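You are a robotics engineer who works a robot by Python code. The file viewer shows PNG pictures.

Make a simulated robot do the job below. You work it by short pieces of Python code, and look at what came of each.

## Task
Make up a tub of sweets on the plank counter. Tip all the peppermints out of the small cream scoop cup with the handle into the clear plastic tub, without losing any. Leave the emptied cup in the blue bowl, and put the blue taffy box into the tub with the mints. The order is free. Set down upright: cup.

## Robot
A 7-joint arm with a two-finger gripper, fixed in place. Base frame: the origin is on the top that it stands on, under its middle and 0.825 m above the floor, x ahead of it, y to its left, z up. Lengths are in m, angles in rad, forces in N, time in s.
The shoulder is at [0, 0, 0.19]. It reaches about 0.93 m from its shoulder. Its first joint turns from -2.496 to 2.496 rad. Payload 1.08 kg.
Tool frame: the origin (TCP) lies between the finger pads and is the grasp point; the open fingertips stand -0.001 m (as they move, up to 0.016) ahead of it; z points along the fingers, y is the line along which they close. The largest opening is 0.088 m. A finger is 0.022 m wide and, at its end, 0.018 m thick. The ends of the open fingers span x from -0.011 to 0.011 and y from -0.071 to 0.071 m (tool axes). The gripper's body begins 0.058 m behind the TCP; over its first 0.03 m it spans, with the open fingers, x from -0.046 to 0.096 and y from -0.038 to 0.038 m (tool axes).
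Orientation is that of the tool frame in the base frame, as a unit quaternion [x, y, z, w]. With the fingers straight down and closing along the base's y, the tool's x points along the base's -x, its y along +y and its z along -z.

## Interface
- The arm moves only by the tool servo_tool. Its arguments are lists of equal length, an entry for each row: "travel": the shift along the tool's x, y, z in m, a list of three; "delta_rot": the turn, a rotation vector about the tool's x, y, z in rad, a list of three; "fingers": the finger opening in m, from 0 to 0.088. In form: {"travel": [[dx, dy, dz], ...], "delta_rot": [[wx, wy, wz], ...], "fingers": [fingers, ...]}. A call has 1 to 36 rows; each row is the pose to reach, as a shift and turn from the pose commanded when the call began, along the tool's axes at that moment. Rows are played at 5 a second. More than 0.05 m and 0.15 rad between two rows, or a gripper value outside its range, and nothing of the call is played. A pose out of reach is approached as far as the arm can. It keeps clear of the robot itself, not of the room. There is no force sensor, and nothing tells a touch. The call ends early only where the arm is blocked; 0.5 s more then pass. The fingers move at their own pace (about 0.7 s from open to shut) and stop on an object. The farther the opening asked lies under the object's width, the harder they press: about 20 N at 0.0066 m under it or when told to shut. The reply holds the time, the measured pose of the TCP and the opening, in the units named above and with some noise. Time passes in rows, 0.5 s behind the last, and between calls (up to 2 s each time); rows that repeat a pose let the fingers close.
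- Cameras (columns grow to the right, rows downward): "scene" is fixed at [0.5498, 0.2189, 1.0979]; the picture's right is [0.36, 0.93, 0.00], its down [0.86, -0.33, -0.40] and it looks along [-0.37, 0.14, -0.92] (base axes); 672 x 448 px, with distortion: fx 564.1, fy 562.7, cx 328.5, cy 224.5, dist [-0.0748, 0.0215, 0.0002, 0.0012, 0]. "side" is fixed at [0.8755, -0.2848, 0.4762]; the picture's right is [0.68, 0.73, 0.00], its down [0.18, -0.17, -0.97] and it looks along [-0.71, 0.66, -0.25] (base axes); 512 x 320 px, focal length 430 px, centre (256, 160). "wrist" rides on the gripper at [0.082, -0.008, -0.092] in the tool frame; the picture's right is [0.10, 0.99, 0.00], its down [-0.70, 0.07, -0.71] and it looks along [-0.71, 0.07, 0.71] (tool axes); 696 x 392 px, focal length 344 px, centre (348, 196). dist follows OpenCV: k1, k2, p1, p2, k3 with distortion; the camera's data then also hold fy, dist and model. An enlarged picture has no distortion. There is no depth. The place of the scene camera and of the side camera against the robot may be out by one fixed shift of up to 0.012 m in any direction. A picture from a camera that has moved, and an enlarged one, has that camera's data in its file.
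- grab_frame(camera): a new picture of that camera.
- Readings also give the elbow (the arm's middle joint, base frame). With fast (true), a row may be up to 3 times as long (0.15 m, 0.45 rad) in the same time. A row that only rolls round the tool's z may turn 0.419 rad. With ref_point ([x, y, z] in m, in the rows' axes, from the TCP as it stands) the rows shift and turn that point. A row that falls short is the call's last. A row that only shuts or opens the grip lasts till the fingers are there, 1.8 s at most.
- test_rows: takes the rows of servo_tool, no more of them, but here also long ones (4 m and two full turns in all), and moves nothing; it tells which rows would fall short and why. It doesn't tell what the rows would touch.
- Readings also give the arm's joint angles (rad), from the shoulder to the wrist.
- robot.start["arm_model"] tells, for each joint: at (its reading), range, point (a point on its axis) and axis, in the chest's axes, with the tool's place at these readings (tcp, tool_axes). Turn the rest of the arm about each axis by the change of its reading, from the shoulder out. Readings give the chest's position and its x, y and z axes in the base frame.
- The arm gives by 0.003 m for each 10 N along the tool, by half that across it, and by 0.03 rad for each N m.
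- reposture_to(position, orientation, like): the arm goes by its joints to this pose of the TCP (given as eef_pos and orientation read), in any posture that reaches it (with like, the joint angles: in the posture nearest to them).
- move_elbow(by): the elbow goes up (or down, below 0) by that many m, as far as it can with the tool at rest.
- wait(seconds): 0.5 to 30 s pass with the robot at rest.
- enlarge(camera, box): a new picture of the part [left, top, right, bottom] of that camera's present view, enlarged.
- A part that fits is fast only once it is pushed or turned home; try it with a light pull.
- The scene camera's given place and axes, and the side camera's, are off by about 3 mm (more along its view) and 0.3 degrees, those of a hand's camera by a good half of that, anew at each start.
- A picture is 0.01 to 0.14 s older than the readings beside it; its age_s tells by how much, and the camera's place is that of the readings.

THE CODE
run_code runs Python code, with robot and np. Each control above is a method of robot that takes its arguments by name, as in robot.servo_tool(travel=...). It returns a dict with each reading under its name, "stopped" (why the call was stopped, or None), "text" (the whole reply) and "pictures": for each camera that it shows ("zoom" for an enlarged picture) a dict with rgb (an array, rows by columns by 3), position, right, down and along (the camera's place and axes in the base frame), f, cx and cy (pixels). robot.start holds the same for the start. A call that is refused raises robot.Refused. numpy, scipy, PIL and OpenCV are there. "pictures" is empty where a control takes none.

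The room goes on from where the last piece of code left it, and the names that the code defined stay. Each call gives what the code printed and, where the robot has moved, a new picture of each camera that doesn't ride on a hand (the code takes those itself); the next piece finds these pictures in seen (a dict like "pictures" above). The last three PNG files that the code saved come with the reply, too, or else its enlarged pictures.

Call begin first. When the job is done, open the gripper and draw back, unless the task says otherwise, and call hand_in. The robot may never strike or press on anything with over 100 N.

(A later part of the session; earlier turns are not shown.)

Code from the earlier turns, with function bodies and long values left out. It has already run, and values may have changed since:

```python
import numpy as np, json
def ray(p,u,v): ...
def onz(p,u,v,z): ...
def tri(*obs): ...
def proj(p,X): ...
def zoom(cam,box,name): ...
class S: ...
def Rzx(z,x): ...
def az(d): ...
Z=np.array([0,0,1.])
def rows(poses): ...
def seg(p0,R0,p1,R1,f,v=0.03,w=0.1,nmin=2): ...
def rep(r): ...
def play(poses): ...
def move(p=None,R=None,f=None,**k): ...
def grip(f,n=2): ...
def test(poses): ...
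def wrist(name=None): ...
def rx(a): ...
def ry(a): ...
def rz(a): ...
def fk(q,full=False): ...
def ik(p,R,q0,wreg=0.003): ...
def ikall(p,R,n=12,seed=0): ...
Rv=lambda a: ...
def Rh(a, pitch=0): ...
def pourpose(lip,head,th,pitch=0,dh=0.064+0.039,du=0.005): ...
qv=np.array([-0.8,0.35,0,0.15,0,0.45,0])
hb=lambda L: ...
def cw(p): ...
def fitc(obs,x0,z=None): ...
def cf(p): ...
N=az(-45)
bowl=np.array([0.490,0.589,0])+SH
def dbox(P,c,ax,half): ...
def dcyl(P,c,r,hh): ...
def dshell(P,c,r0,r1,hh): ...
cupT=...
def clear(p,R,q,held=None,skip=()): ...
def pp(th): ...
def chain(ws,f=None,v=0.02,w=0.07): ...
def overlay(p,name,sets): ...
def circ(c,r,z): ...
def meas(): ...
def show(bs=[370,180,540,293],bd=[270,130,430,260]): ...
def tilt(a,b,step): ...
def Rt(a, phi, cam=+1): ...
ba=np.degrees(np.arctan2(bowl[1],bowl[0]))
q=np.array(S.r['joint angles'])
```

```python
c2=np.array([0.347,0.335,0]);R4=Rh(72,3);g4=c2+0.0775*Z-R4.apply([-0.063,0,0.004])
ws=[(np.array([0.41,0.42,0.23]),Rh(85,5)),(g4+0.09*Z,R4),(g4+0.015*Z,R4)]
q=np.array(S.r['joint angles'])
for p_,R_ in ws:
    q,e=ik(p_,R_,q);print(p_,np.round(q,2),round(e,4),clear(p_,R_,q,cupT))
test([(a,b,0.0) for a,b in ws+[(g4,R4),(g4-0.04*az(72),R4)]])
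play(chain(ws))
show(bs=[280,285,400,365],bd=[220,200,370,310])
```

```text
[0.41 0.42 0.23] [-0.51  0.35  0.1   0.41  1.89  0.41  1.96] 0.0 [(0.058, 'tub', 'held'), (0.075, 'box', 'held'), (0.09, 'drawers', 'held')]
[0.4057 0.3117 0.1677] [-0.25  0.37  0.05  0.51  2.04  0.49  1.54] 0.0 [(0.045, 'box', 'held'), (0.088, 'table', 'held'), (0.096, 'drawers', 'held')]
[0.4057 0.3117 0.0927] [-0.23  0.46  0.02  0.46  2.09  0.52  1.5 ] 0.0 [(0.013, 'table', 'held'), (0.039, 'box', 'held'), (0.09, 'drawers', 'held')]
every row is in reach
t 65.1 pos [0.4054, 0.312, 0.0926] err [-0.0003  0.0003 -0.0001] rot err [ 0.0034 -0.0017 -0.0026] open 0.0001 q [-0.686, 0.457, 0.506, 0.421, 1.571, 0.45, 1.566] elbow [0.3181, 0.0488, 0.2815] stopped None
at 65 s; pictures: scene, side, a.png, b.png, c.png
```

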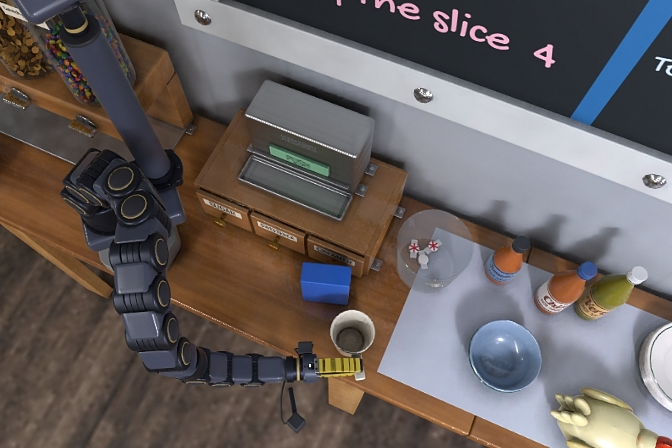

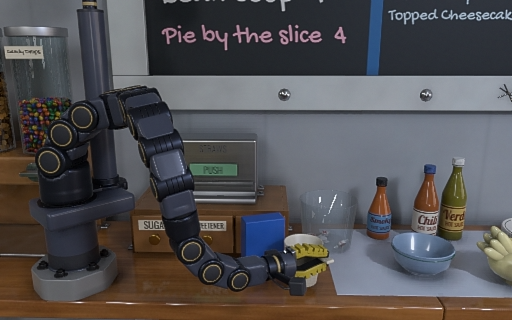

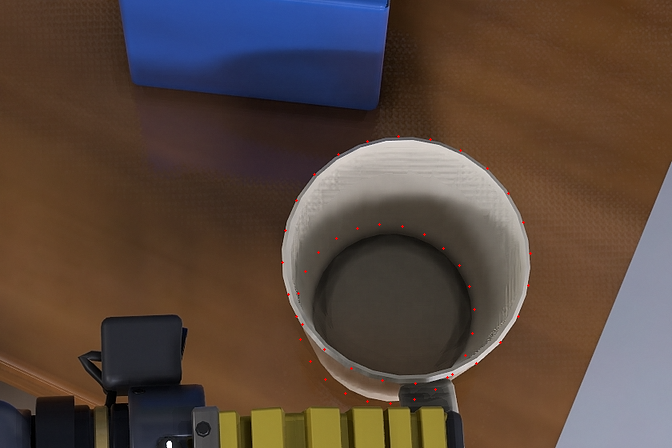

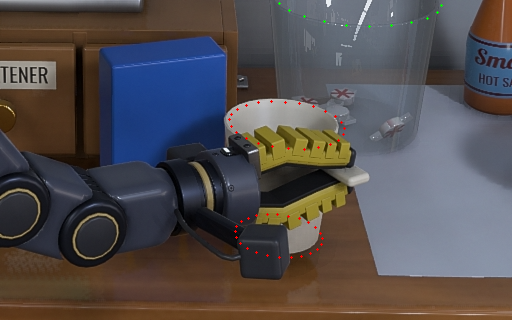

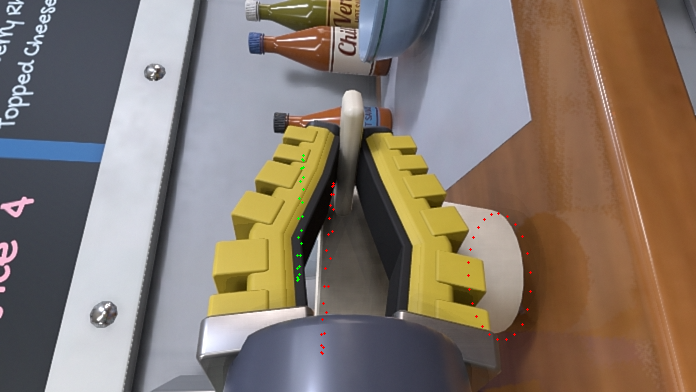

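```python
move(g4,R4,v=0.004)
play([(S.p,S.R,f) for f in [0.004,0.008,0.012,0.016,0.022,0.03,0.036,0.036]])
wrist('a.png')
z4_=R4.as_matrix()[:,2]
move(g4-0.045*z4_,R4,v=0.01)
wH=wrist('b.png')
zK=zoom('scene',[300,295,420,395],'c.png')
```

```text
t 66.4 pos [0.4047, 0.3117, 0.0774] err [-0.001  -0.     -0.0003] rot err [ 0.0038  0.0011 -0.0027] open 0.0001 q [-0.709, 0.476, 0.497, 0.41, 1.602, 0.468, 1.578] elbow [0.3213, 0.0592, 0.2686] stopped None
t 68.8 pos [0.4038, 0.3111, 0.0776] err [-0.0019 -0.0006 -0.0001] rot err [-0.0017  0.002   0.0001] open 0.0381 q [-0.709, 0.476, 0.496, 0.41, 1.604, 0.466, 1.58] elbow [0.3184, 0.0587, 0.2706] stopped None
t 70.5 pos [0.3908, 0.2677, 0.0805] err [-0.001  -0.0013  0.0004] rot err [-0.002   0.0006 -0.0012] open 0.0381 q [-0.565, 0.466, 0.529, 0.436, 1.415, 0.452, 1.508] elbow [0.3144, 0.0065, 0.2723] stopped None
at 71 s; pictures: scene, side, a.png, b.png, c.png
```

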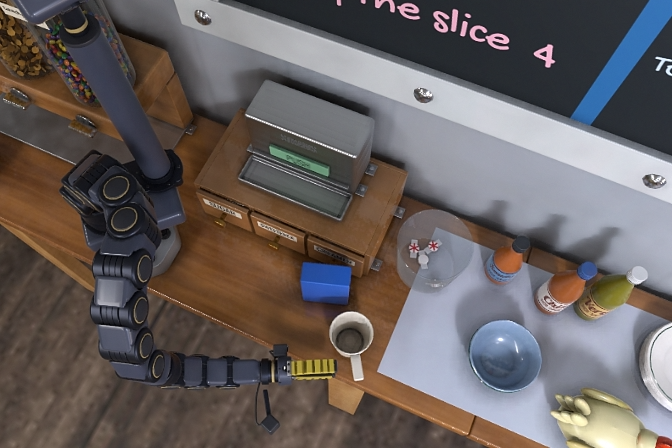

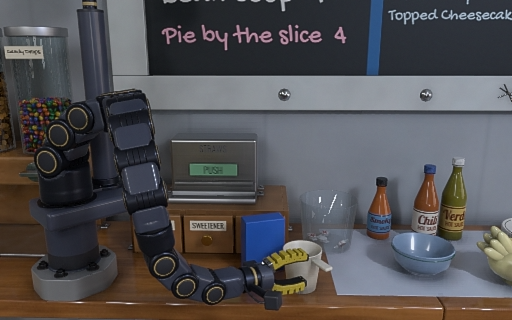

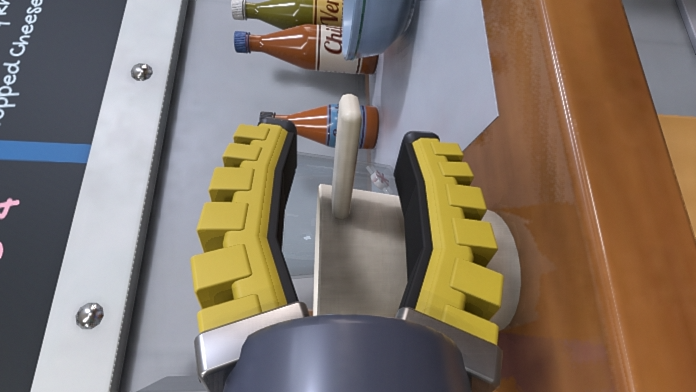

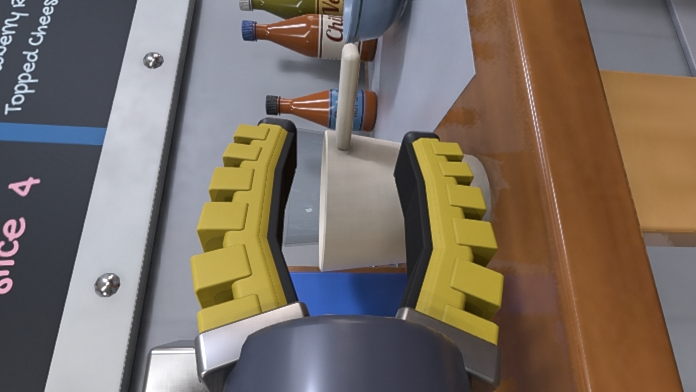

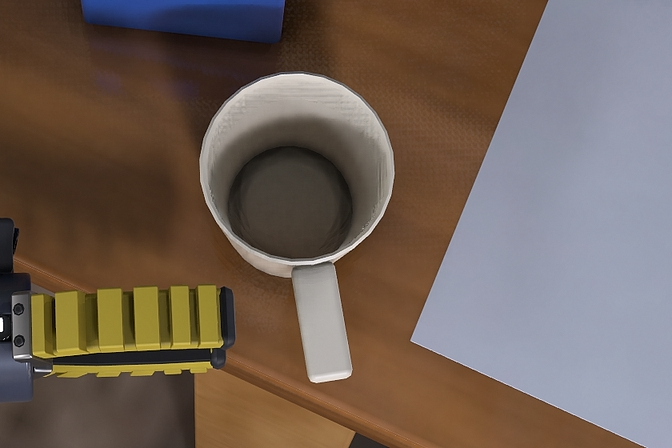

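```python
K_=cf(zK)
print('rim',fitc([(K_,[(200,170),(300,72),(395,172),(300,264),(228,103),(368,103),(230,240),(365,240)])],[.345,.335,.039,0],z=.0845))
r0=onz(K_,313,266,.080);r1=onz(K_,330,380,.080);print(r0,r1,np.degrees(np.arctan2(*(r1-r0)[[1,0]])))
pU=np.array([0.42,0.26,0.21])
ws=[(S.p+np.array([0,-0.01,0.11]),Rh(72,15)),(pU,Rv(110)),(pU,Rv(200)),(pU,Rv(290))]
path=chain(ws,v=0.03,w=0.13)
q=np.array(S.r['joint angles']);worst=[]
for p_,R_,_ in path[::3]:
    q,e=ik(p_,R_,q);worst.append((np.round(q,2).tolist(),round(e,4),clear(p_,R_,q)[0]))
for w_ in worst: print(w_)
test(path[2::3][:36])
```

```text
rim (array([0.3458, 0.3344, 0.0398, 0.    ]), np.float64(0.35))
[0.3845 0.3259 0.08  ] [0.4285 0.3154 0.08  ] -13.365095186490313
([-0.23, 0.44, 0.19, 0.49, 1.77, 0.48, 1.4], np.float64(0.0), (0.064, 'table', 'fing'))
([-0.13, 0.31, 0.06, 0.55, 1.92, 0.42, 1.55], np.float64(0.0), (0.129, 'box', 'servo'))
([-0.11, 0.28, 0.01, 0.54, 1.87, 0.41, 1.64], np.float64(0.0), (0.144, 'box', 'servo'))
([-0.09, 0.28, -0.01, 0.5, 1.69, 0.39, 1.7], np.float64(0.0), (0.153, 'box', 'fing'))
([-0.1, 0.28, -0.03, 0.45, 1.42, 0.37, 1.79], np.float64(0.0), (0.155, 'box', 'fing'))
([-0.13, 0.28, -0.04, 0.39, 1.12, 0.38, 1.88], np.float64(0.0), (0.156, 'box', 'fing'))
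([-0.2, 0.29, -0.04, 0.34, 0.82, 0.39, 1.93], np.float64(0.0), (0.158, 'box', 'fing'))
([-0.29, 0.29, -0.04, 0.3, 0.55, 0.41, 1.92], np.float64(0.0), (0.162, 'box', 'fing'))
([-0.38, 0.29, -0.04, 0.28, 0.33, 0.41, 1.86], np.float64(0.0), (0.167, 'box', 'fing'))
([-0.47, 0.28, -0.03, 0.27, 0.16, 0.41, 1.81], np.float64(0.0), (0.171, 'box', 'fing'))
([-0.52, 0.28, -0.02, 0.28, 0.04, 0.4, 1.77], np.float64(0.0), (0.174, 'box', 'fing'))
([-0.55, 0.28, -0.01, 0.28, 0.01, 0.4, 1.59], np.float64(0.0), (0.176, 'box', 'fing'))
([-0.56, 0.28, 0.0, 0.28, -0.0, 0.4, 1.29], np.float64(0.0), (0.178, 'box', 'fing'))
([-0.56, 0.28, 0.01, 0.28, -0.01, 0.4, 0.93], np.float64(0.0), (0.18, 'box', 'fing'))
([-0.56, 0.28, 0.01, 0.28, -0.01, 0.4, 0.59], np.float64(0.0), (0.177, 'box', 'fing'))
([-0.56, 0.28, 0.01, 0.28, -0.01, 0.4, 0.32], np.float64(0.0), (0.175, 'box', 'fing'))
([-0.56, 0.28, 0.01, 0.28, -0.01, 0.4, 0.16], np.float64(0.0), (0.174, 'box', 'fing'))
([-0.56, 0.28, 0.01, 0.28, -0.01, 0.4, -0.07], np.float64(0.0), (0.173, 'box', 'fing'))
([-0.56, 0.28, 0.01, 0.28, -0.01, 0.4, -0.4], np.float64(0.0), (0.172, 'box', 'fing'))
([-0.56, 0.28, 0.01, 0.28, -0.01, 0.4, -0.76], np.float64(0.0), (0.172, 'box', 'fing'))
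([-0.56, 0.28, 0.01, 0.28, -0.01, 0.4, -1.08], np.float64(0.0), (0.173, 'box', 'fing'))
([-0.56, 0.28, 0.01, 0.28, -0.01, 0.4, -1.32], np.float64(0.0), (0.174, 'box', 'fing'))
would fall short: row 14, 15, 16, 17, 18, 19, 20, 21 (row 14: joint 3, 4, 5 at its end (1 is at the shoulder); short by 0.001 m and 1.955 rad; another posture of the arm reaches the last pose)
at 71 s; pictures: scene, side
```

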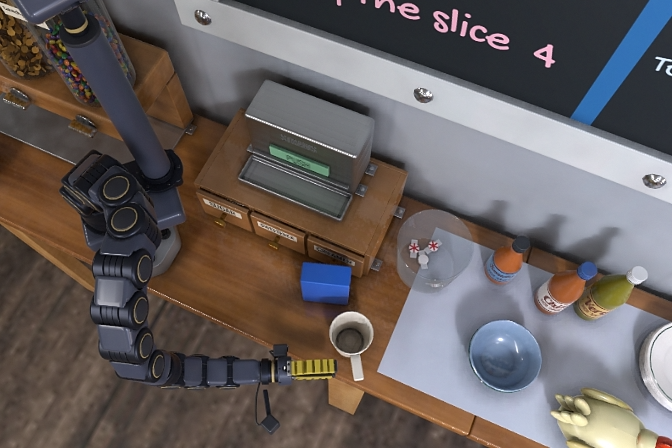

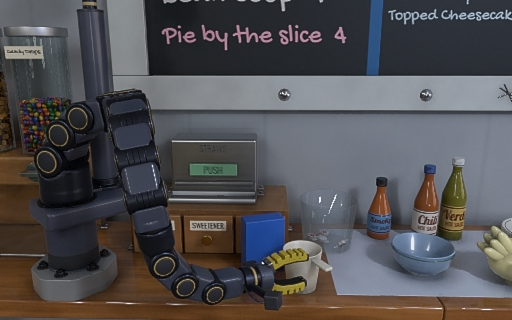

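```python
def go(p=None,R=None,f=None,**k):
    path=seg(S.p,S.R,S.p if p is None else np.array(p,float),S.R if R is None else R,S.f if f is None else f,**k)
    for i in range(0,len(path),36):
        t=robot.test_rows(**rows(path[i:i+36]))['text']
        if 'every row' not in t: print(t); raise RuntimeError('not in reach')
        r=play(path[i:i+36])
    return r
for p_,R_ in ws[:3]: go(p_,R_,v=0.03,w=0.13)
wI=wrist('a.png')
go(*ws[3],v=0.03,w=0.13)
wJ=wrist('b.png')
```

```text
t 72.1 pos [0.3891, 0.2577, 0.1892] err [-0.0027 -0.0013 -0.0009] rot err [-0.0009  0.     -0.0023] open 0.0381 q [-0.305, 0.283, 0.517, 0.541, 1.356, 0.229, 1.553] elbow [0.2921, -0.0501, 0.3856] stopped None
t 77.6 pos [0.4193, 0.2591, 0.2107] err [-0.0007 -0.0009  0.0007] rot err [-0.0028 -0.0005 -0.0037] open 0.0381 q [-0.021, 0.265, -0.405, 0.223, 0.548, 0.436, 1.733] elbow [0.2655, 0.1744, 0.5016] stopped None
t 81.2 pos [0.4203, 0.2607, 0.2105] err [0.0003 0.0007 0.0005] rot err [-0.0016 -0.0023 -0.0013] open 0.0381 q [0.188, 0.265, -0.522, 0.169, 0.66, 0.466, 0.216] elbow [0.2689, 0.1667, 0.4883] stopped None
t 84.8 pos [0.4198, 0.261, 0.2104] err [-0.0002  0.001   0.0004] rot err [-0.0011 -0.0016  0.0019] open 0.0381 q [0.204, 0.265, -0.529, 0.164, 0.667, 0.469, -1.347] elbow [0.2684, 0.1627, 0.4847] stopped None
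at 85 s; pictures: scene, side, a.png, b.png
```

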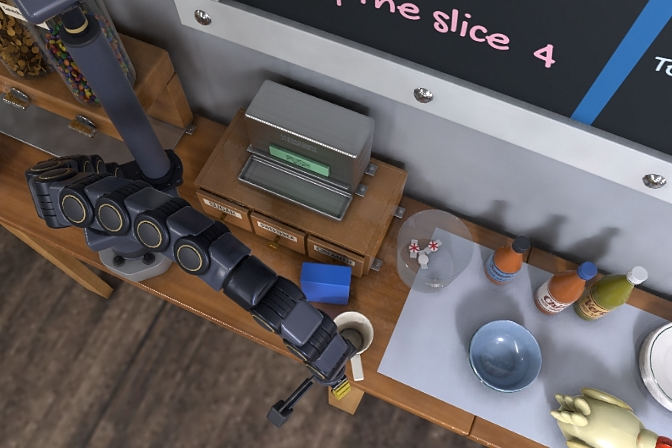

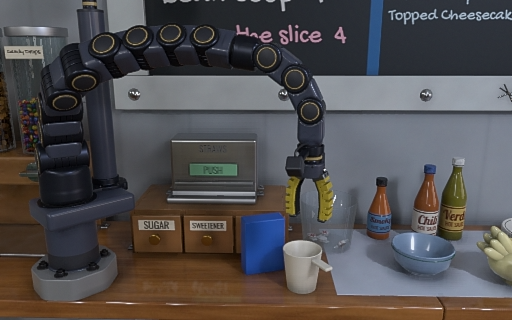

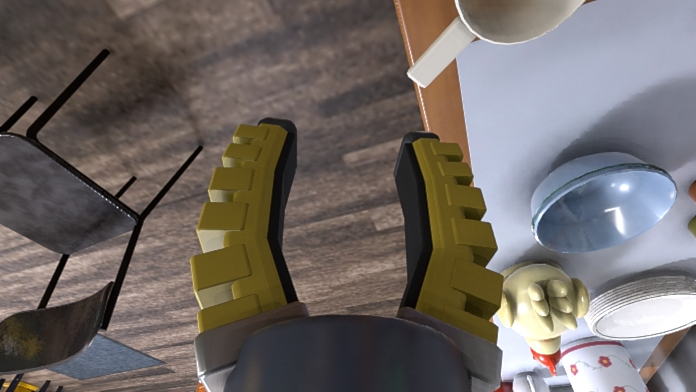

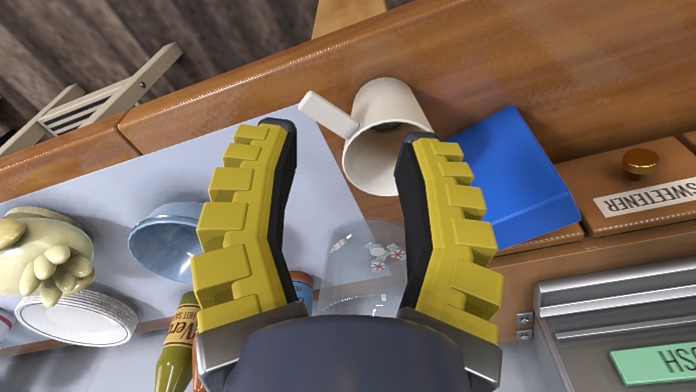

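```python
R3=Rt(166.6,27,-1);z3_=R3.as_matrix()[:,2]
H2=np.array([0.4088,0.3201,0.077]);G2=H2-0.004*z3_
go(G2+np.array([0.005,0,0.085]),Rt(166.6,15,-1),0.04,w=0.12)
go(G2-0.035*z3_,R3,0.04,v=0.015,w=0.07)
wK=wrist('a.png')
print(proj(cw(wK),[r0,r1,H2]))
zL=zoom('side',[260,210,370,300],'b.png')
```

```text
t 87.6 pos [0.4148, 0.3204, 0.1651] err [-0.0008  0.0007 -0.0005] rot err [ 0.0033  0.0005 -0.0032] open 0.042 q [0.01, 0.457, -0.379, 0.023, 0.36, 0.588, -2.133] elbow [0.3386, 0.17, 0.406] stopped None
t 89.0 pos [0.426, 0.3157, 0.1117] err [-0.     -0.0003 -0.    ] rot err [-0.0029 -0.0015 -0.0005] open 0.042 q [-0.333, 0.539, -0.103, -0.023, 0.337, 0.649, -2.292] elbow [0.371, 0.1845, 0.3428] stopped None
[[346.1064 148.3992]
 [356.2255  96.3151]
 [351.282  117.243 ]]
at 89 s; pictures: scene, side, a.png, b.png
```

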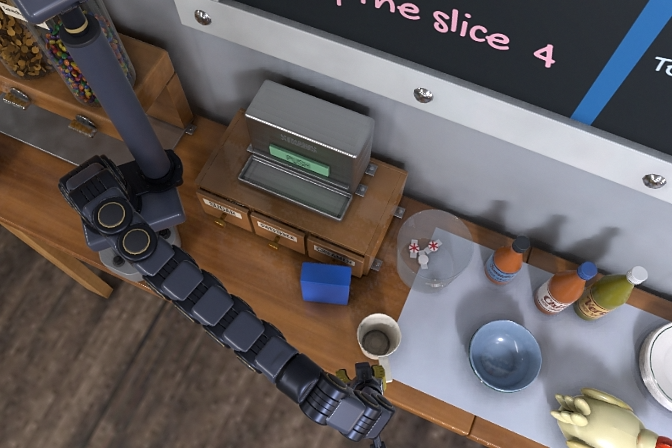

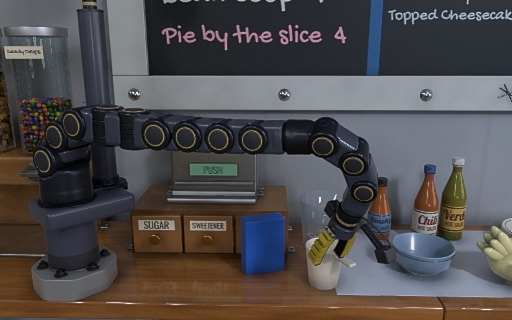

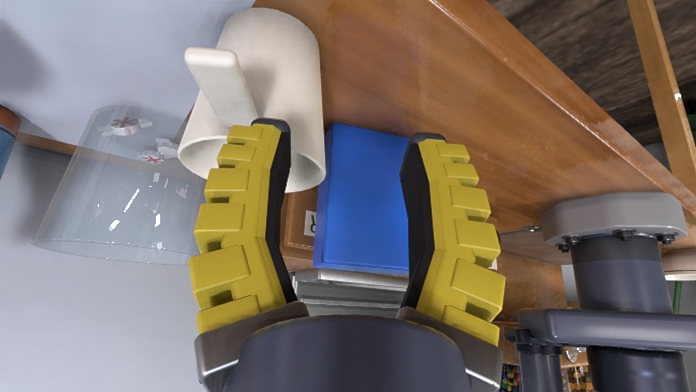

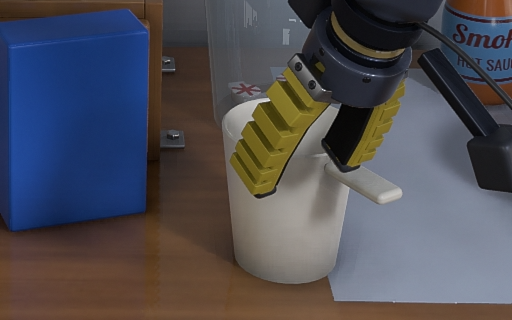

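```python
go(S.p+np.array([-0.004,-0.008,0.022]),Rt(166.6,21,-1),v=0.004,w=0.015)
go(S.p+np.array([-0.01,-0.015,0.03]),Rt(166.6,10,-1),v=0.005,w=0.025)
wL=wrist('a.png')
zM=zoom('scene',[320,295,440,395],'b.png')
zN=zoom('side',[260,210,370,300],'c.png')
```

```text
t 91.3 pos [0.421, 0.3063, 0.1328] err [-0.001  -0.0017 -0.0009] rot err [ 0.003  -0.0025 -0.0011] open 0.042 q [-0.288, 0.452, -0.154, 0.089, 0.33, 0.559, -2.335] elbow [0.3543, 0.1841, 0.3984] stopped None
t 94.0 pos [0.4103, 0.2929, 0.1639] err [-0.0017 -0.0001  0.0002] rot err [ 0.0012 -0.0012 -0.0038] open 0.042 q [-0.284, 0.351, -0.208, 0.204, 0.34, 0.454, -2.361] elbow [0.307, 0.1857, 0.4642] stopped None
at 94 s; pictures: scene, side, a.png, b.png, c.png
```

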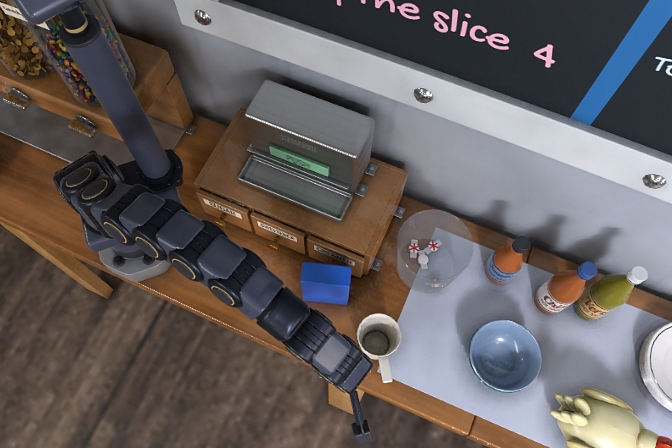

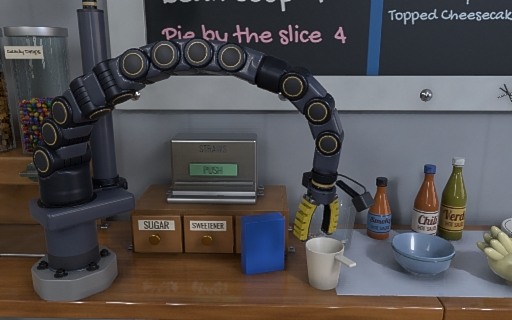

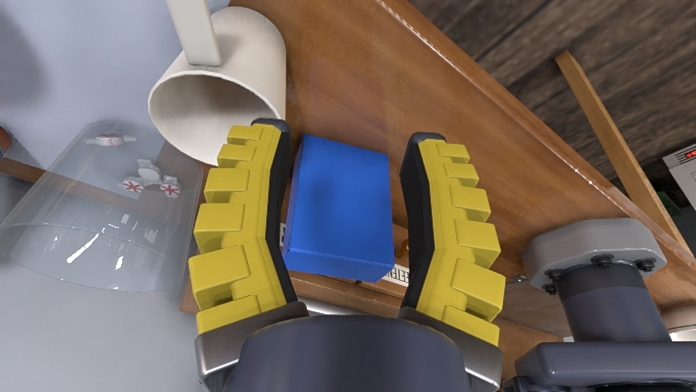

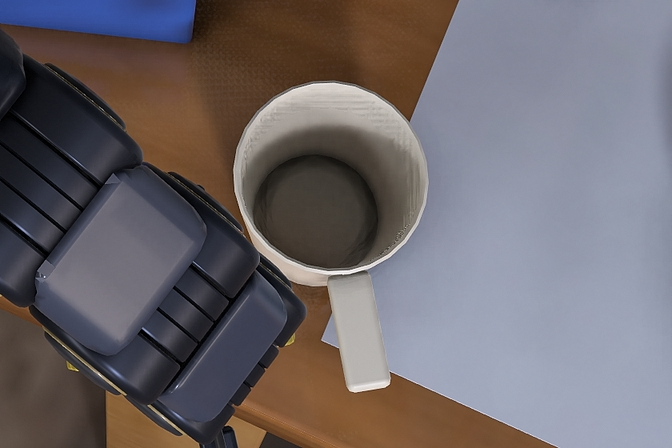

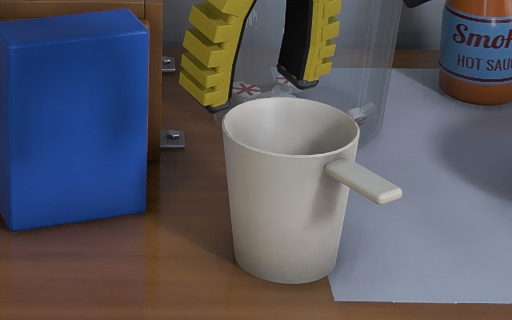

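```python
M_=cf(zM)
x,e=fitc([(M_,[(234,175),(330,81),(428,180),(335,275),(262,110),(400,112),(262,245),(400,250)])],[.37,.38,.039,0],z=.0845);print('rim',x,e)
r0=onz(M_,349,275,.080);r1=onz(M_,368,390,.080);ha=np.degrees(np.arctan2(*(r1-r0)[[1,0]]));print(r0,r1,ha)
print('side check',tri((M_,368,390),(cf(zN),389,192)),'wrist',onz(cw(wL),204,64,.08))
H2=r0+0.025*az(ha);H2[2]=.077
q=np.array(S.r['joint angles'])
for phi in [0,5,10,15,20]:
    R_=Rt(ha+180,phi,-1);z_=R_.as_matrix()[:,2]
    print(phi,[(np.round(a,2).tolist(),round(e,4)) for a,e in [ik(H2-0.004*z_+d*Z,R_,q) for d in [0,.04]]])
```

```text
rim [0.3675 0.3799 0.0398 0.    ] 0.23
[0.406  0.3718 0.08  ] [0.4503 0.3611 0.08  ] -13.558700089540634
side check (array([0.4481, 0.3593, 0.0818]), [0.0028, 0.0028]) wrist [0.4082 0.3727 0.08  ]
0 [([-0.59, 0.45, -0.08, 0.14, 0.03, 0.41, -2.17], np.float64(0.0)), ([-0.59, 0.43, -0.08, 0.14, 0.05, 0.44, -2.17], np.float64(0.0))]
5 [([-0.58, 0.48, -0.07, 0.1, 0.09, 0.46, -2.22], np.float64(0.0)), ([-0.57, 0.45, -0.07, 0.1, 0.1, 0.48, -2.21], np.float64(0.0))]
10 [([-0.57, 0.51, -0.05, 0.05, 0.14, 0.51, -2.25], np.float64(0.0)), ([-0.56, 0.48, -0.05, 0.05, 0.15, 0.53, -2.24], np.float64(0.0))]
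15 [([-0.57, 0.55, -0.03, -0.02, 0.2, 0.58, -2.26], np.float64(0.0001)), ([-0.57, 0.52, -0.03, -0.02, 0.2, 0.6, -2.24], np.float64(0.0001))]
20 [([-0.6, 0.6, 0.02, -0.1, 0.28, 0.66, -2.25], np.float64(0.0056)), ([-0.6, 0.57, 0.02, -0.1, 0.29, 0.68, -2.23], np.float64(0.0052))]
at 94 s; pictures: none, as the robot has not moved
```

```python
R5=Rv(ha);G5=H2+0.004*Z
go(G5+0.075*Z,R5,0.04,v=0.008,w=0.03)
go(G5+0.04*Z,R5,0.04,v=0.006)
wM=wrist('a.png')
print(proj(cw(wM),[r0,r1,H2]))
zO=zoom('side',[270,210,380,300],'b.png')
```

```text
t 96.8 pos [0.4289, 0.3656, 0.1563] err [-0.0014 -0.0003  0.0003] rot err [-0.0015  0.0042  0.0001] open 0.042 q [-0.332, 0.424, -0.255, 0.091, 0.147, 0.49, -2.094] elbow [0.3027, 0.2339, 0.424] stopped None
t 98.7 pos [0.4291, 0.3655, 0.1202] err [-0.0012 -0.0004 -0.0008] rot err [-0.0015  0.0042  0.0001] open 0.042 q [-0.325, 0.443, -0.264, 0.098, 0.124, 0.463, -2.087] elbow [0.3089, 0.2351, 0.3989] stopped None
[[345.4907 152.8816]
 [356.7995  61.3755]
 [351.0322 103.9764]]
at 99 s; pictures: scene, side, a.png, b.png
```

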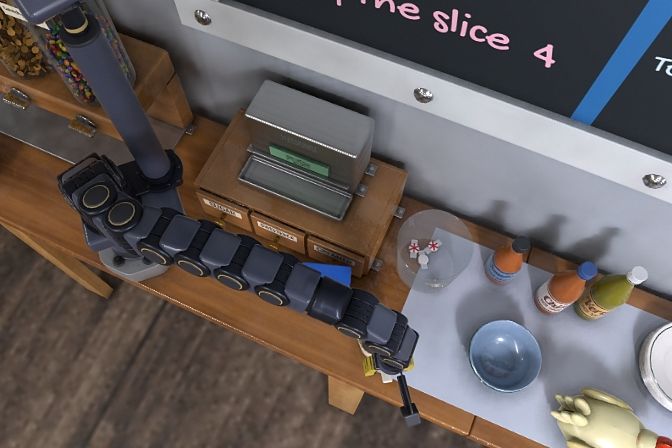

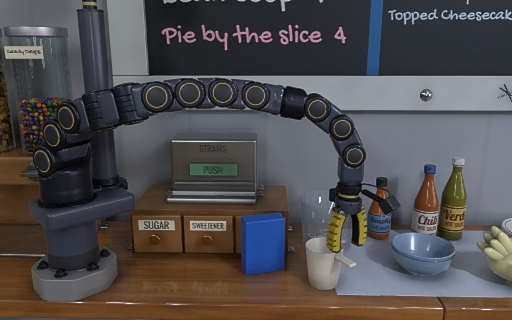

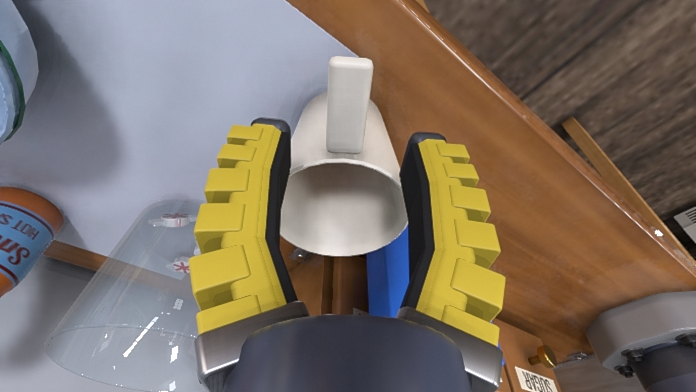

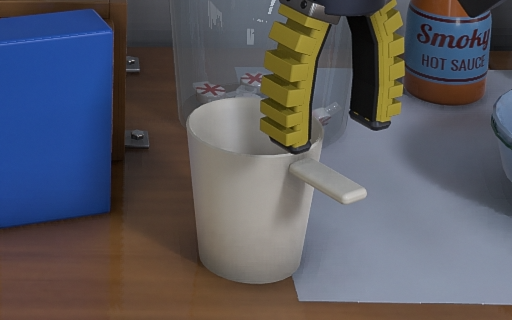

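```python
Mw=cw(wM);r0=onz(Mw,344,152,.08);r1=onz(Mw,350.5,59,.08);ha=np.degrees(np.arctan2(*(r1-r0)[[1,0]]));print(r0,r1,ha)
H2=r0+0.024*az(ha);H2[2]=.077
R5=Rv(ha);G5=H2+0.005*Z
go(G5,R5,0.04,v=0.005)
zP=zoom('wrist',[230,60,480,240],'a.png')
zO=zoom('side',[290,225,380,295],'b.png')
```

```text
[0.4067 0.3724 0.08  ] [0.4516 0.3634 0.08  ] -11.320156830201652
t 101.2 pos [0.4282, 0.3679, 0.082] err [-0.002   0.0002  0.    ] rot err [-0.0036  0.0044 -0.0028] open 0.042 q [-0.316, 0.476, -0.271, 0.091, 0.077, 0.445, -2.103] elbow [0.313, 0.2399, 0.3699] stopped None
at 101 s; pictures: scene, side, a.png, b.png
```

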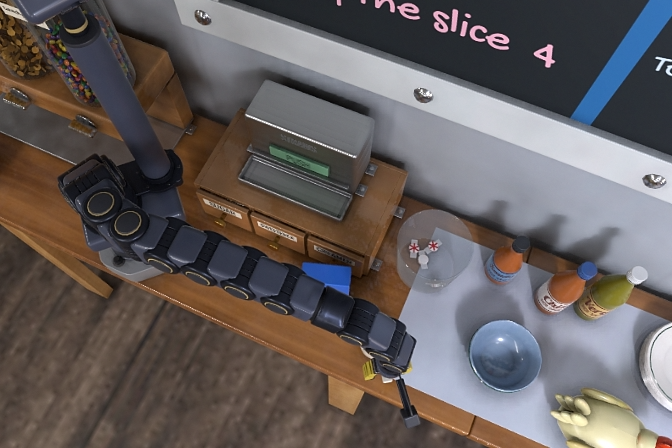

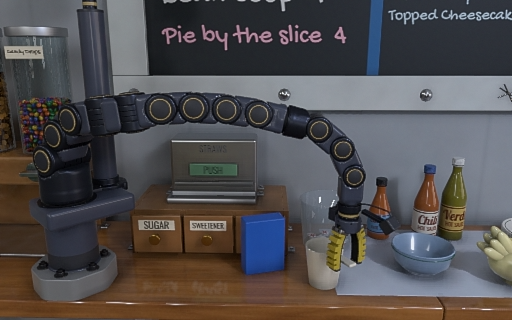

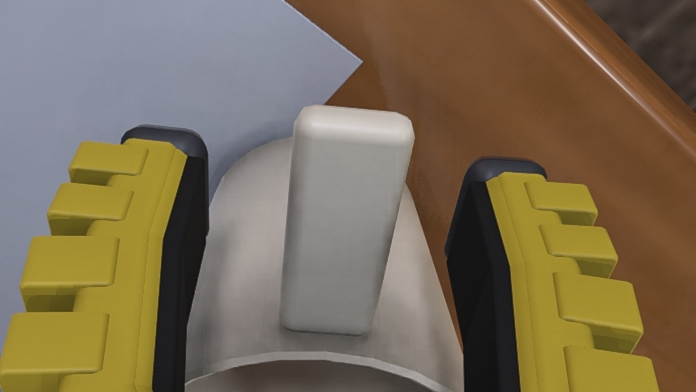

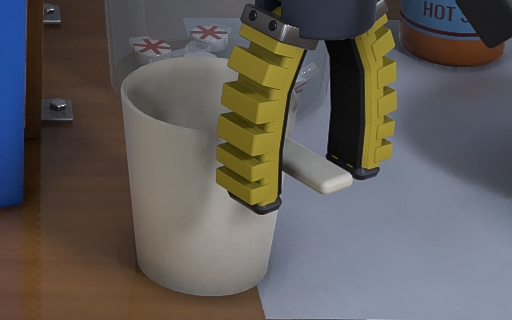

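```python
go(S.p+R5.apply([0,0.0015,0]),v=0.005)
play([(S.p,S.R,f) for f in [0.032,0.026,0.02,0.014,0.006,0.0,0.0,0.0]])
wN=wrist('a.png')
go(S.p+0.015*Z,v=0.004)
wO=wrist('b.png')
zO=zoom('side',[290,225,380,295],'c.png')
```

```text
t 102.1 pos [0.4273, 0.3646, 0.0816] err [-0.0026 -0.0016 -0.0004] rot err [-0.0036  0.0044 -0.0028] open 0.042 q [-0.312, 0.475, -0.272, 0.094, 0.082, 0.442, -2.107] elbow [0.3125, 0.2385, 0.3683] stopped None
t 104.0 pos [0.4291, 0.3659, 0.0828] err [-0.0008 -0.0003  0.0008] rot err [-0.0016  0.0042 -0.0028] open 0.006 q [-0.312, 0.473, -0.272, 0.094, 0.084, 0.442, -2.107] elbow [0.3131, 0.2371, 0.3732] stopped None
t 105.5 pos [0.4286, 0.366, 0.0959] err [-0.0013 -0.0002 -0.0011] rot err [-0.0038  0.0024 -0.0028] open 0.0054 q [-0.309, 0.464, -0.276, 0.094, 0.099, 0.45, -2.11] elbow [0.3131, 0.2374, 0.3799] stopped None
at 106 s; pictures: scene, side, a.png, b.png, c.png
```

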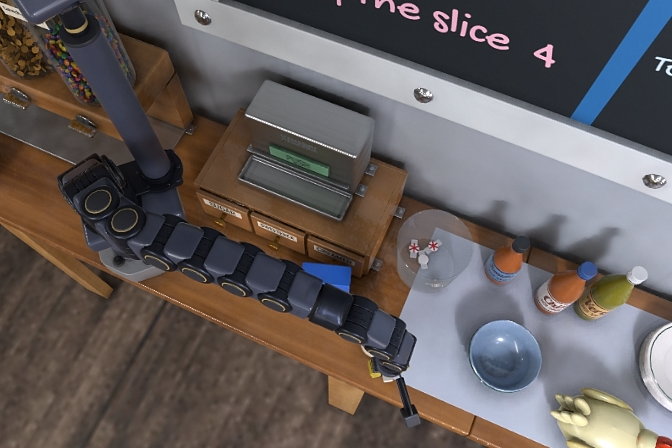

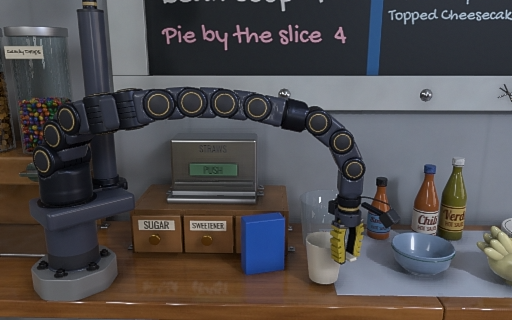

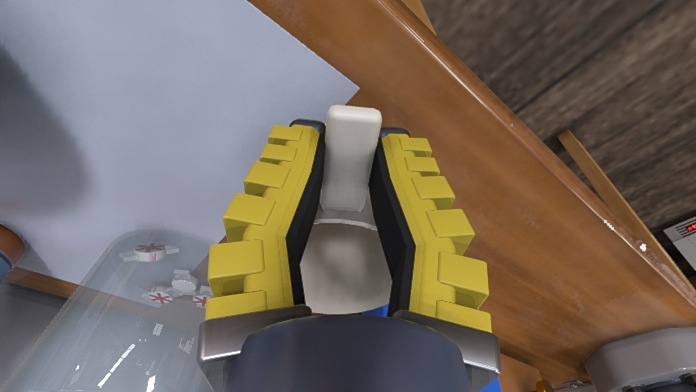

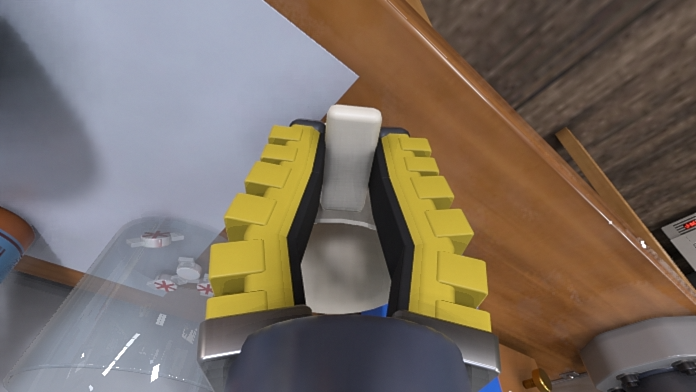

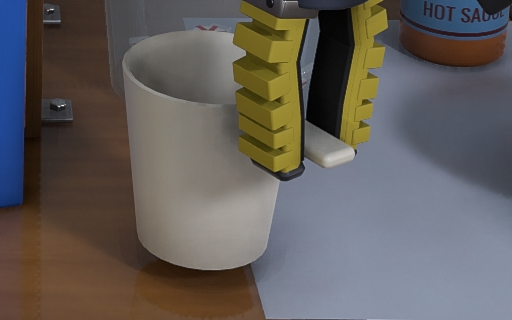

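```python
c3=np.array([0.41,0.44,0]);c0=np.array([0.3678,0.380,0])
path=[]
n=34
for i in range(1,n+1):
    t=i/n;s=0.4*t+0.6*(3*t*t-2*t**3);a=ha+(-128-ha)*s
    path.append((c0+(c3-c0)*s+0.0635*az(a)+(0.097+0.01*np.sin(np.pi*s))*Z,Rv(a),0.0))
test(path);play(path)
print(clear(*meas(),np.array(S.r['joint angles'])))
wP=wrist('a.png')
go(np.r_[S.p[:2],0.083],v=0.004)
play([(S.p,S.R,f) for f in [0.008,0.014,0.02,0.026,0.034,0.04,0.04]])
go(S.p+0.04*Z,v=0.006)
wQ=wrist('b.png')
```

```text
every row is in reach
t 112.6 pos [0.369, 0.3902, 0.0981] err [-0.0019  0.0002  0.0011] rot err [-0.0027  0.0009  0.0036] open 0.0054 q [-0.609, 0.401, -0.157, 0.204, 0.122, 0.368, -0.065] elbow [0.2674, 0.2738, 0.4161] stopped None
[(0.073, 'box', 'cam'), (0.077, 'table', 'fing'), (0.082, 'tub', 'fing')]
t 113.8 pos [0.3694, 0.3893, 0.0842] err [-0.0015 -0.0007  0.0012] rot err [-0.0027  0.0009  0.0036] open 0.0056 q [-0.606, 0.41, -0.159, 0.204, 0.115, 0.36, -0.061] elbow [0.2689, 0.2767, 0.4049] stopped None
t 115.6 pos [0.3696, 0.3901, 0.0823] err [-0.0013  0.0001 -0.0007] rot err [-0.0027  0.0009 -0.0026] open 0.0415 q [-0.606, 0.41, -0.157, 0.204, 0.115, 0.36, -0.056] elbow [0.2689, 0.2767, 0.4049] stopped None
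t 117.7 pos [0.3698, 0.3889, 0.1221] err [-0.0011 -0.0011 -0.0009] rot err [-0.0027  0.0009 -0.0026] open 0.0415 q [-0.607, 0.384, -0.154, 0.202, 0.133, 0.387, -0.068] elbow [0.2639, 0.2712, 0.4343] stopped None
at 118 s; pictures: scene, side, a.png, b.png
```

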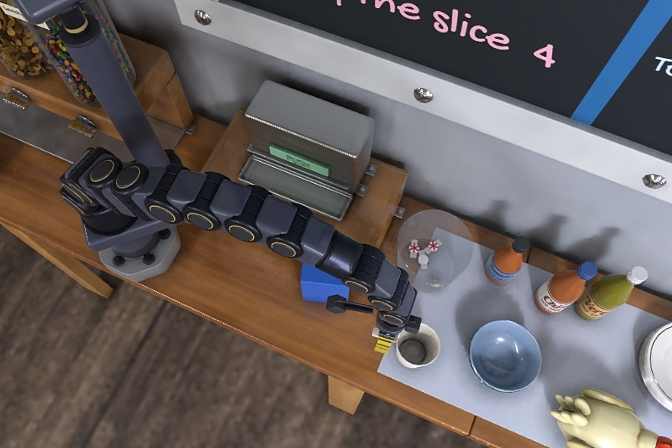

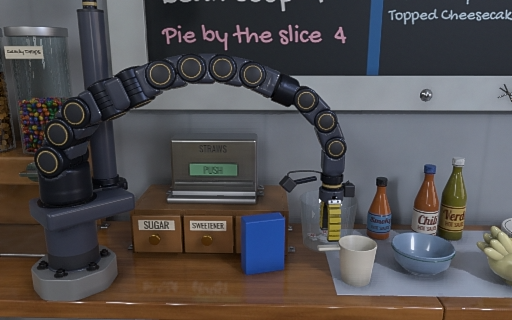

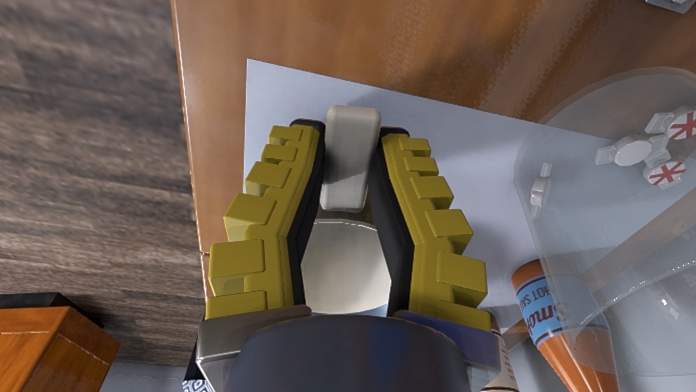

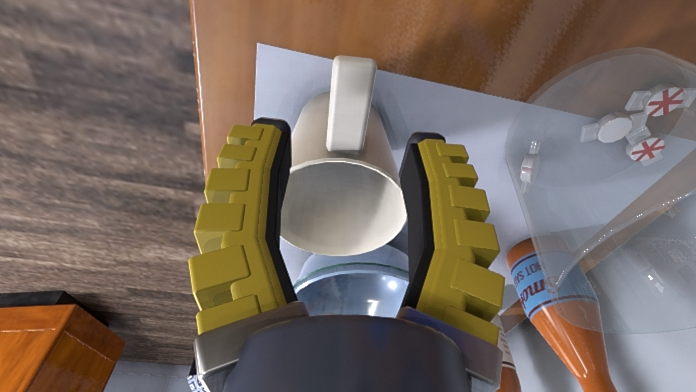

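```python
Qw=cw(wQ);r0=onz(Qw,345,151,.08);r1=onz(Qw,355,58,.08);ha=np.degrees(np.arctan2(*(r1-r0)[[1,0]]));print(r0,r1,ha)
H3=r0+0.025*az(ha);H3[2]=.077
cc=r0-0.0395*az(ha);cc[2]=0;print('cup',cc)
R6=Rt(ha+180,33,-1);z6_=R6.as_matrix()[:,2];G6=H3-0.004*z6_
cupW=np.vstack([circ(cc,.04-.009*(1-z/.085),z) for z in np.linspace(0,.085,6)]);cupT2=R6.inv().apply(cupW-G6)
q=np.array(S.r['joint angles'])
d=bowl-cc
for p_ in [G6-0.04*z6_,G6,G6+0.085*Z,G6+d+.085*Z,G6+d+0.008*Z,G6+d+0.008*Z-.05*z6_]:
    q,e=ik(p_,R6,q);print(p_,np.round(q,2),round(e,4),clear(p_,R6,q,cupT2,skip=['table']))
go(G6-0.035*z6_,R6,0.04,v=0.006,w=0.04)
wR=wrist('a.png');print(proj(cw(wR),[r0,r1]))
zO=zoom('side',[290,200,470,300],'b.png')
```

```text
[0.3838 0.4045 0.08  ] [0.3557 0.3679 0.08  ] -127.49323743218986
cup [0.4078 0.4359 0.    ]
[0.3539 0.3657 0.1139] [-0.55  0.26 -0.35  0.47  2.21  0.13 -1.85] 0.0001 [(0.04, 'box', 'cam'), (0.077, 'tub', 'held'), (0.084, 'drawers', 'fing')]
[0.3672 0.383  0.0804] [-0.63  0.32 -0.18  0.44  2.4   0.08 -2.28] 0.0 [(0.04, 'box', 'cam'), (0.061, 'bowl', 'held'), (0.08, 'tub', 'held')]
[0.3672 0.383  0.1654] [-0.66  0.24 -0.15  0.44  1.46  0.07 -1.38] 0.0001 [(0.072, 'bowl', 'held'), (0.076, 'box', 'cam'), (0.082, 'tub', 'held')]
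[0.4394 0.5331 0.1654] [-0.86  0.44 -0.01  0.12  0.04  0.25 -0.05] 0.0 [(0.045, 'bowl', 'held'), (0.094, 'chili', 'held'), (0.098, 'tub', 'fing')]
[0.4394 0.5331 0.0884] [-0.87  0.5  -0.    0.11  0.04  0.21 -0.06] 0.0 [(0.009, 'bowl', 'fing'), (0.07, 'tub', 'fing'), (0.094, 'chili', 'held')]
[0.4228 0.5115 0.1303] [-0.87  0.42 -0.    0.2   0.05  0.17 -0.08] 0.0 [(0.005, 'bowl', 'held'), (0.068, 'tub', 'fing'), (0.089, 'box', 'cam')]
t 122.0 pos [0.354, 0.3671, 0.1097] err [-0.0016 -0.0008 -0.    ] rot err [0.0009 0.0042 0.0008] open 0.0415 q [-0.864, 0.276, 0.157, 0.473, 0.155, -0.051, -0.506] elbow [0.2456, 0.2054, 0.4552] stopped None
[[342.8666 146.7532]
 [351.6608 104.593 ]]
at 122 s; pictures: scene, side, a.png, b.png
```

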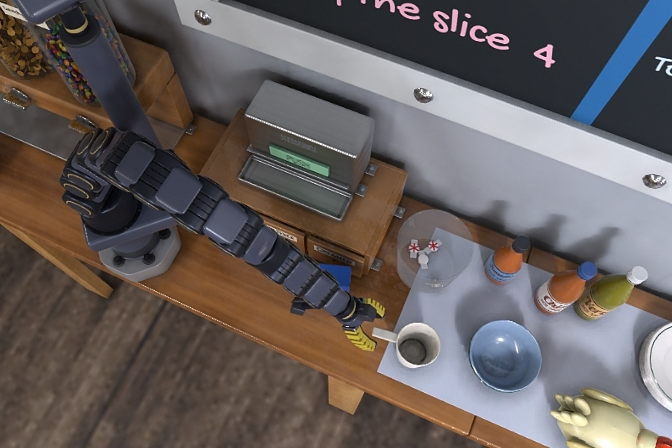

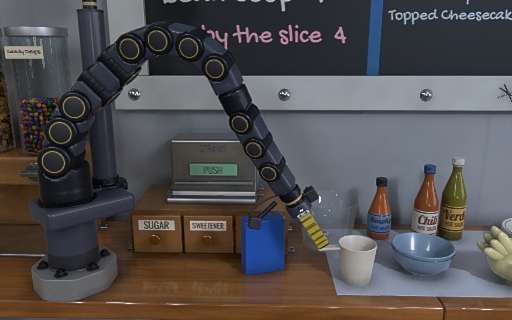

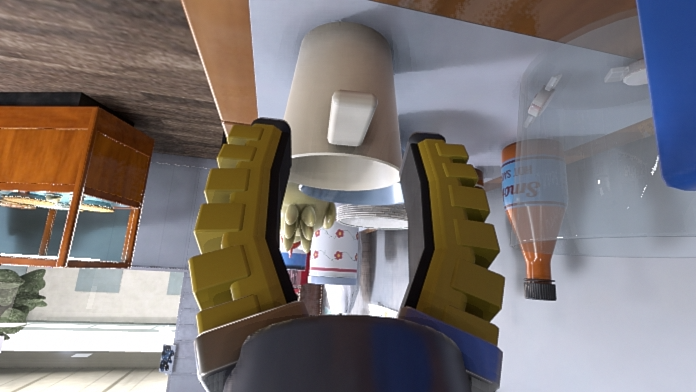

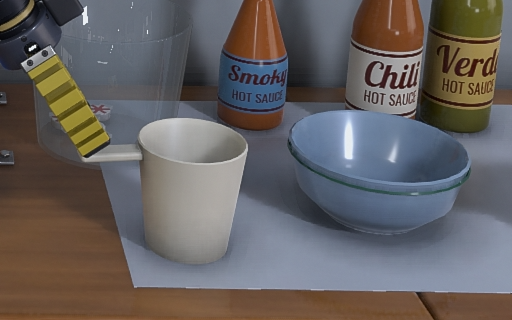

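```python
go(G6+0.001*az(52),R6,0.04,v=0.004)
zP=zoom('wrist',[230,60,480,240],'a.png')
zO=zoom('side',[300,215,400,290],'b.png')
```

```text
t 124.8 pos [0.3669, 0.3834, 0.0801] err [-0.0009 -0.0004 -0.0003] rot err [0.0009 0.0042 0.0008] open 0.0415 q [-0.918, 0.318, 0.194, 0.438, 0.126, -0.045, -0.508] elbow [0.2545, 0.2199, 0.4222] stopped None
at 125 s; pictures: scene, side, a.png, b.png
```

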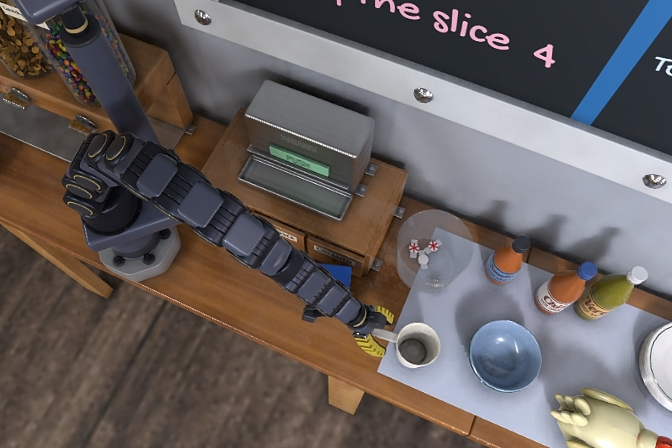

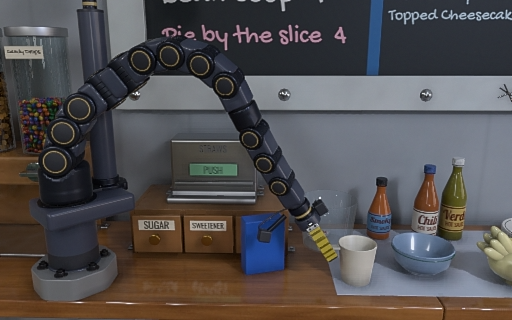

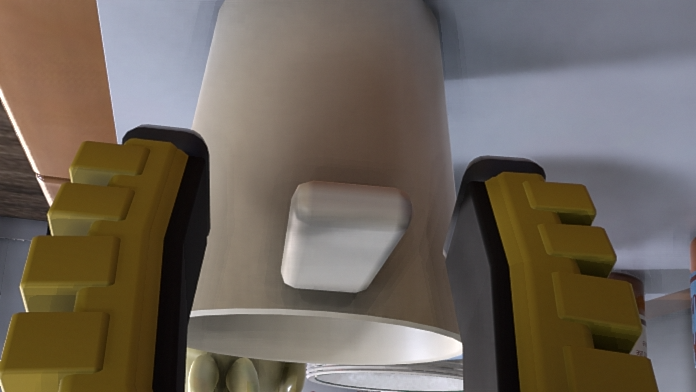

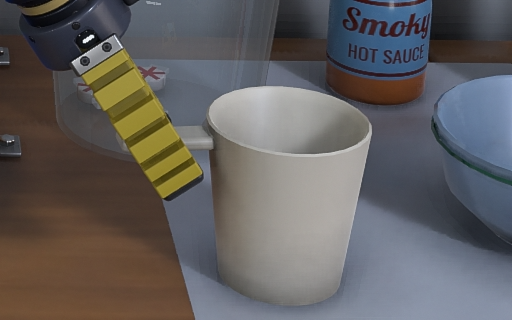

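```python
go(S.p+R6.apply([0,0.001,0]),v=0.005)
play([(S.p,S.R,f) for f in [0.032,0.026,0.02,0.014,0.006,0.0,0.0,0.0]])
zoom('side',[300,215,400,290],'a.png')
go(S.p+0.015*Z,v=0.003)
robot.wait(seconds=1.5)
zQ=zoom('side',[300,215,400,290],'b.png')
wS=wrist('c.png')
```

```text
t 125.4 pos [0.3667, 0.3835, 0.0785] err [-0.0003 -0.0009 -0.0019] rot err [0.0009 0.0042 0.0008] open 0.0415 q [-0.92, 0.318, 0.192, 0.438, 0.127, -0.045, -0.506] elbow [0.2549, 0.2194, 0.4231] stopped None
t 128.2 pos [0.366, 0.3838, 0.081] err [-0.001  -0.0006  0.0006] rot err [ 0.0014  0.0002 -0.0019] open 0.0063 q [-0.92, 0.316, 0.194, 0.44, 0.126, -0.049, -0.506] elbow [0.2584, 0.2191, 0.4233] stopped None
t 130.1 pos [0.3643, 0.3834, 0.0954] err [-0.0027 -0.001   0.    ] rot err [-0.0008  0.0033  0.0003] open 0.0063 q [-0.897, 0.302, 0.164, 0.443, 0.152, -0.04, -0.492] elbow [0.2509, 0.219, 0.4404] stopped None
at 132 s; pictures: scene, side, a.png, b.png, c.png
```

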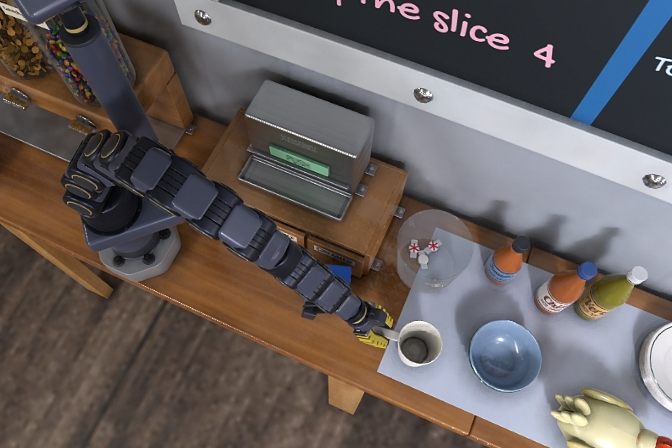

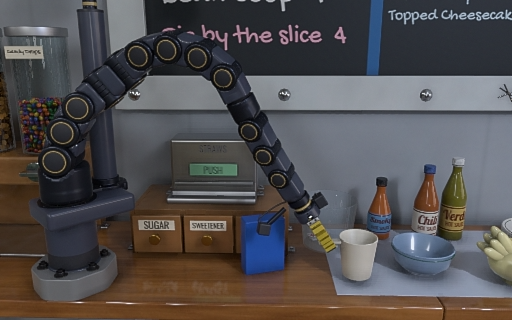

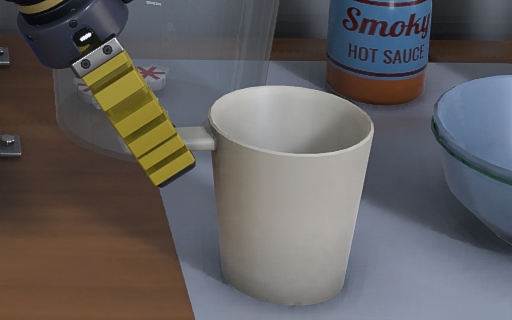

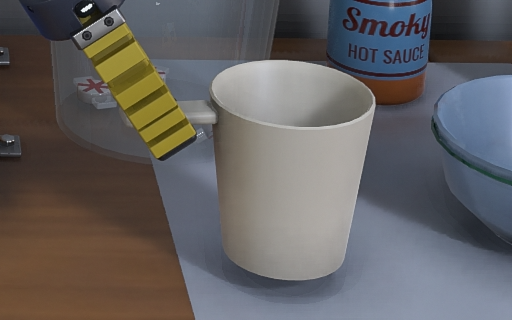

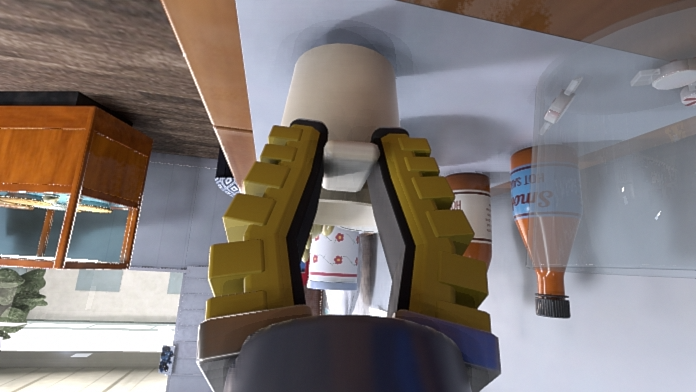

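```python
go(np.r_[S.p[:2],0.165],v=0.007)
go(G6+(bowl-cc)+0.085*Z,v=0.008)
go(S.p-0.035*Z,v=0.006)
zR=zoom('scene',[450,305,570,405],'a.png')
zS=zoom('side',[370,185,480,290],'b.png')
wT=wrist('c.png')
```

```text
t 134.6 pos [0.366, 0.3852, 0.165] err [-0.001   0.0008  0.    ] rot err [0.0001 0.0016 0.0001] open 0.0063 q [-0.827, 0.244, 0.072, 0.447, 0.216, 0.017, -0.426] elbow [0.2275, 0.2127, 0.4935] stopped None
t 140.5 pos [0.4396, 0.5327, 0.1649] err [ 0.0002 -0.0004 -0.0005] rot err [-0.0014  0.0058 -0.002 ] open 0.0063 q [-0.705, 0.447, -0.119, 0.112, 0.052, 0.26, 0.01] elbow [0.2623, 0.3008, 0.4013] stopped None
t 142.6 pos [0.4399, 0.5332, 0.1295] err [ 0.0005  0.0001 -0.0009] rot err [-0.0036  0.0047 -0.0008] open 0.0063 q [-0.703, 0.469, -0.12, 0.112, 0.033, 0.237, 0.017] elbow [0.2647, 0.3019, 0.3729] stopped None
at 143 s; pictures: scene, side, a.png, b.png, c.png
```

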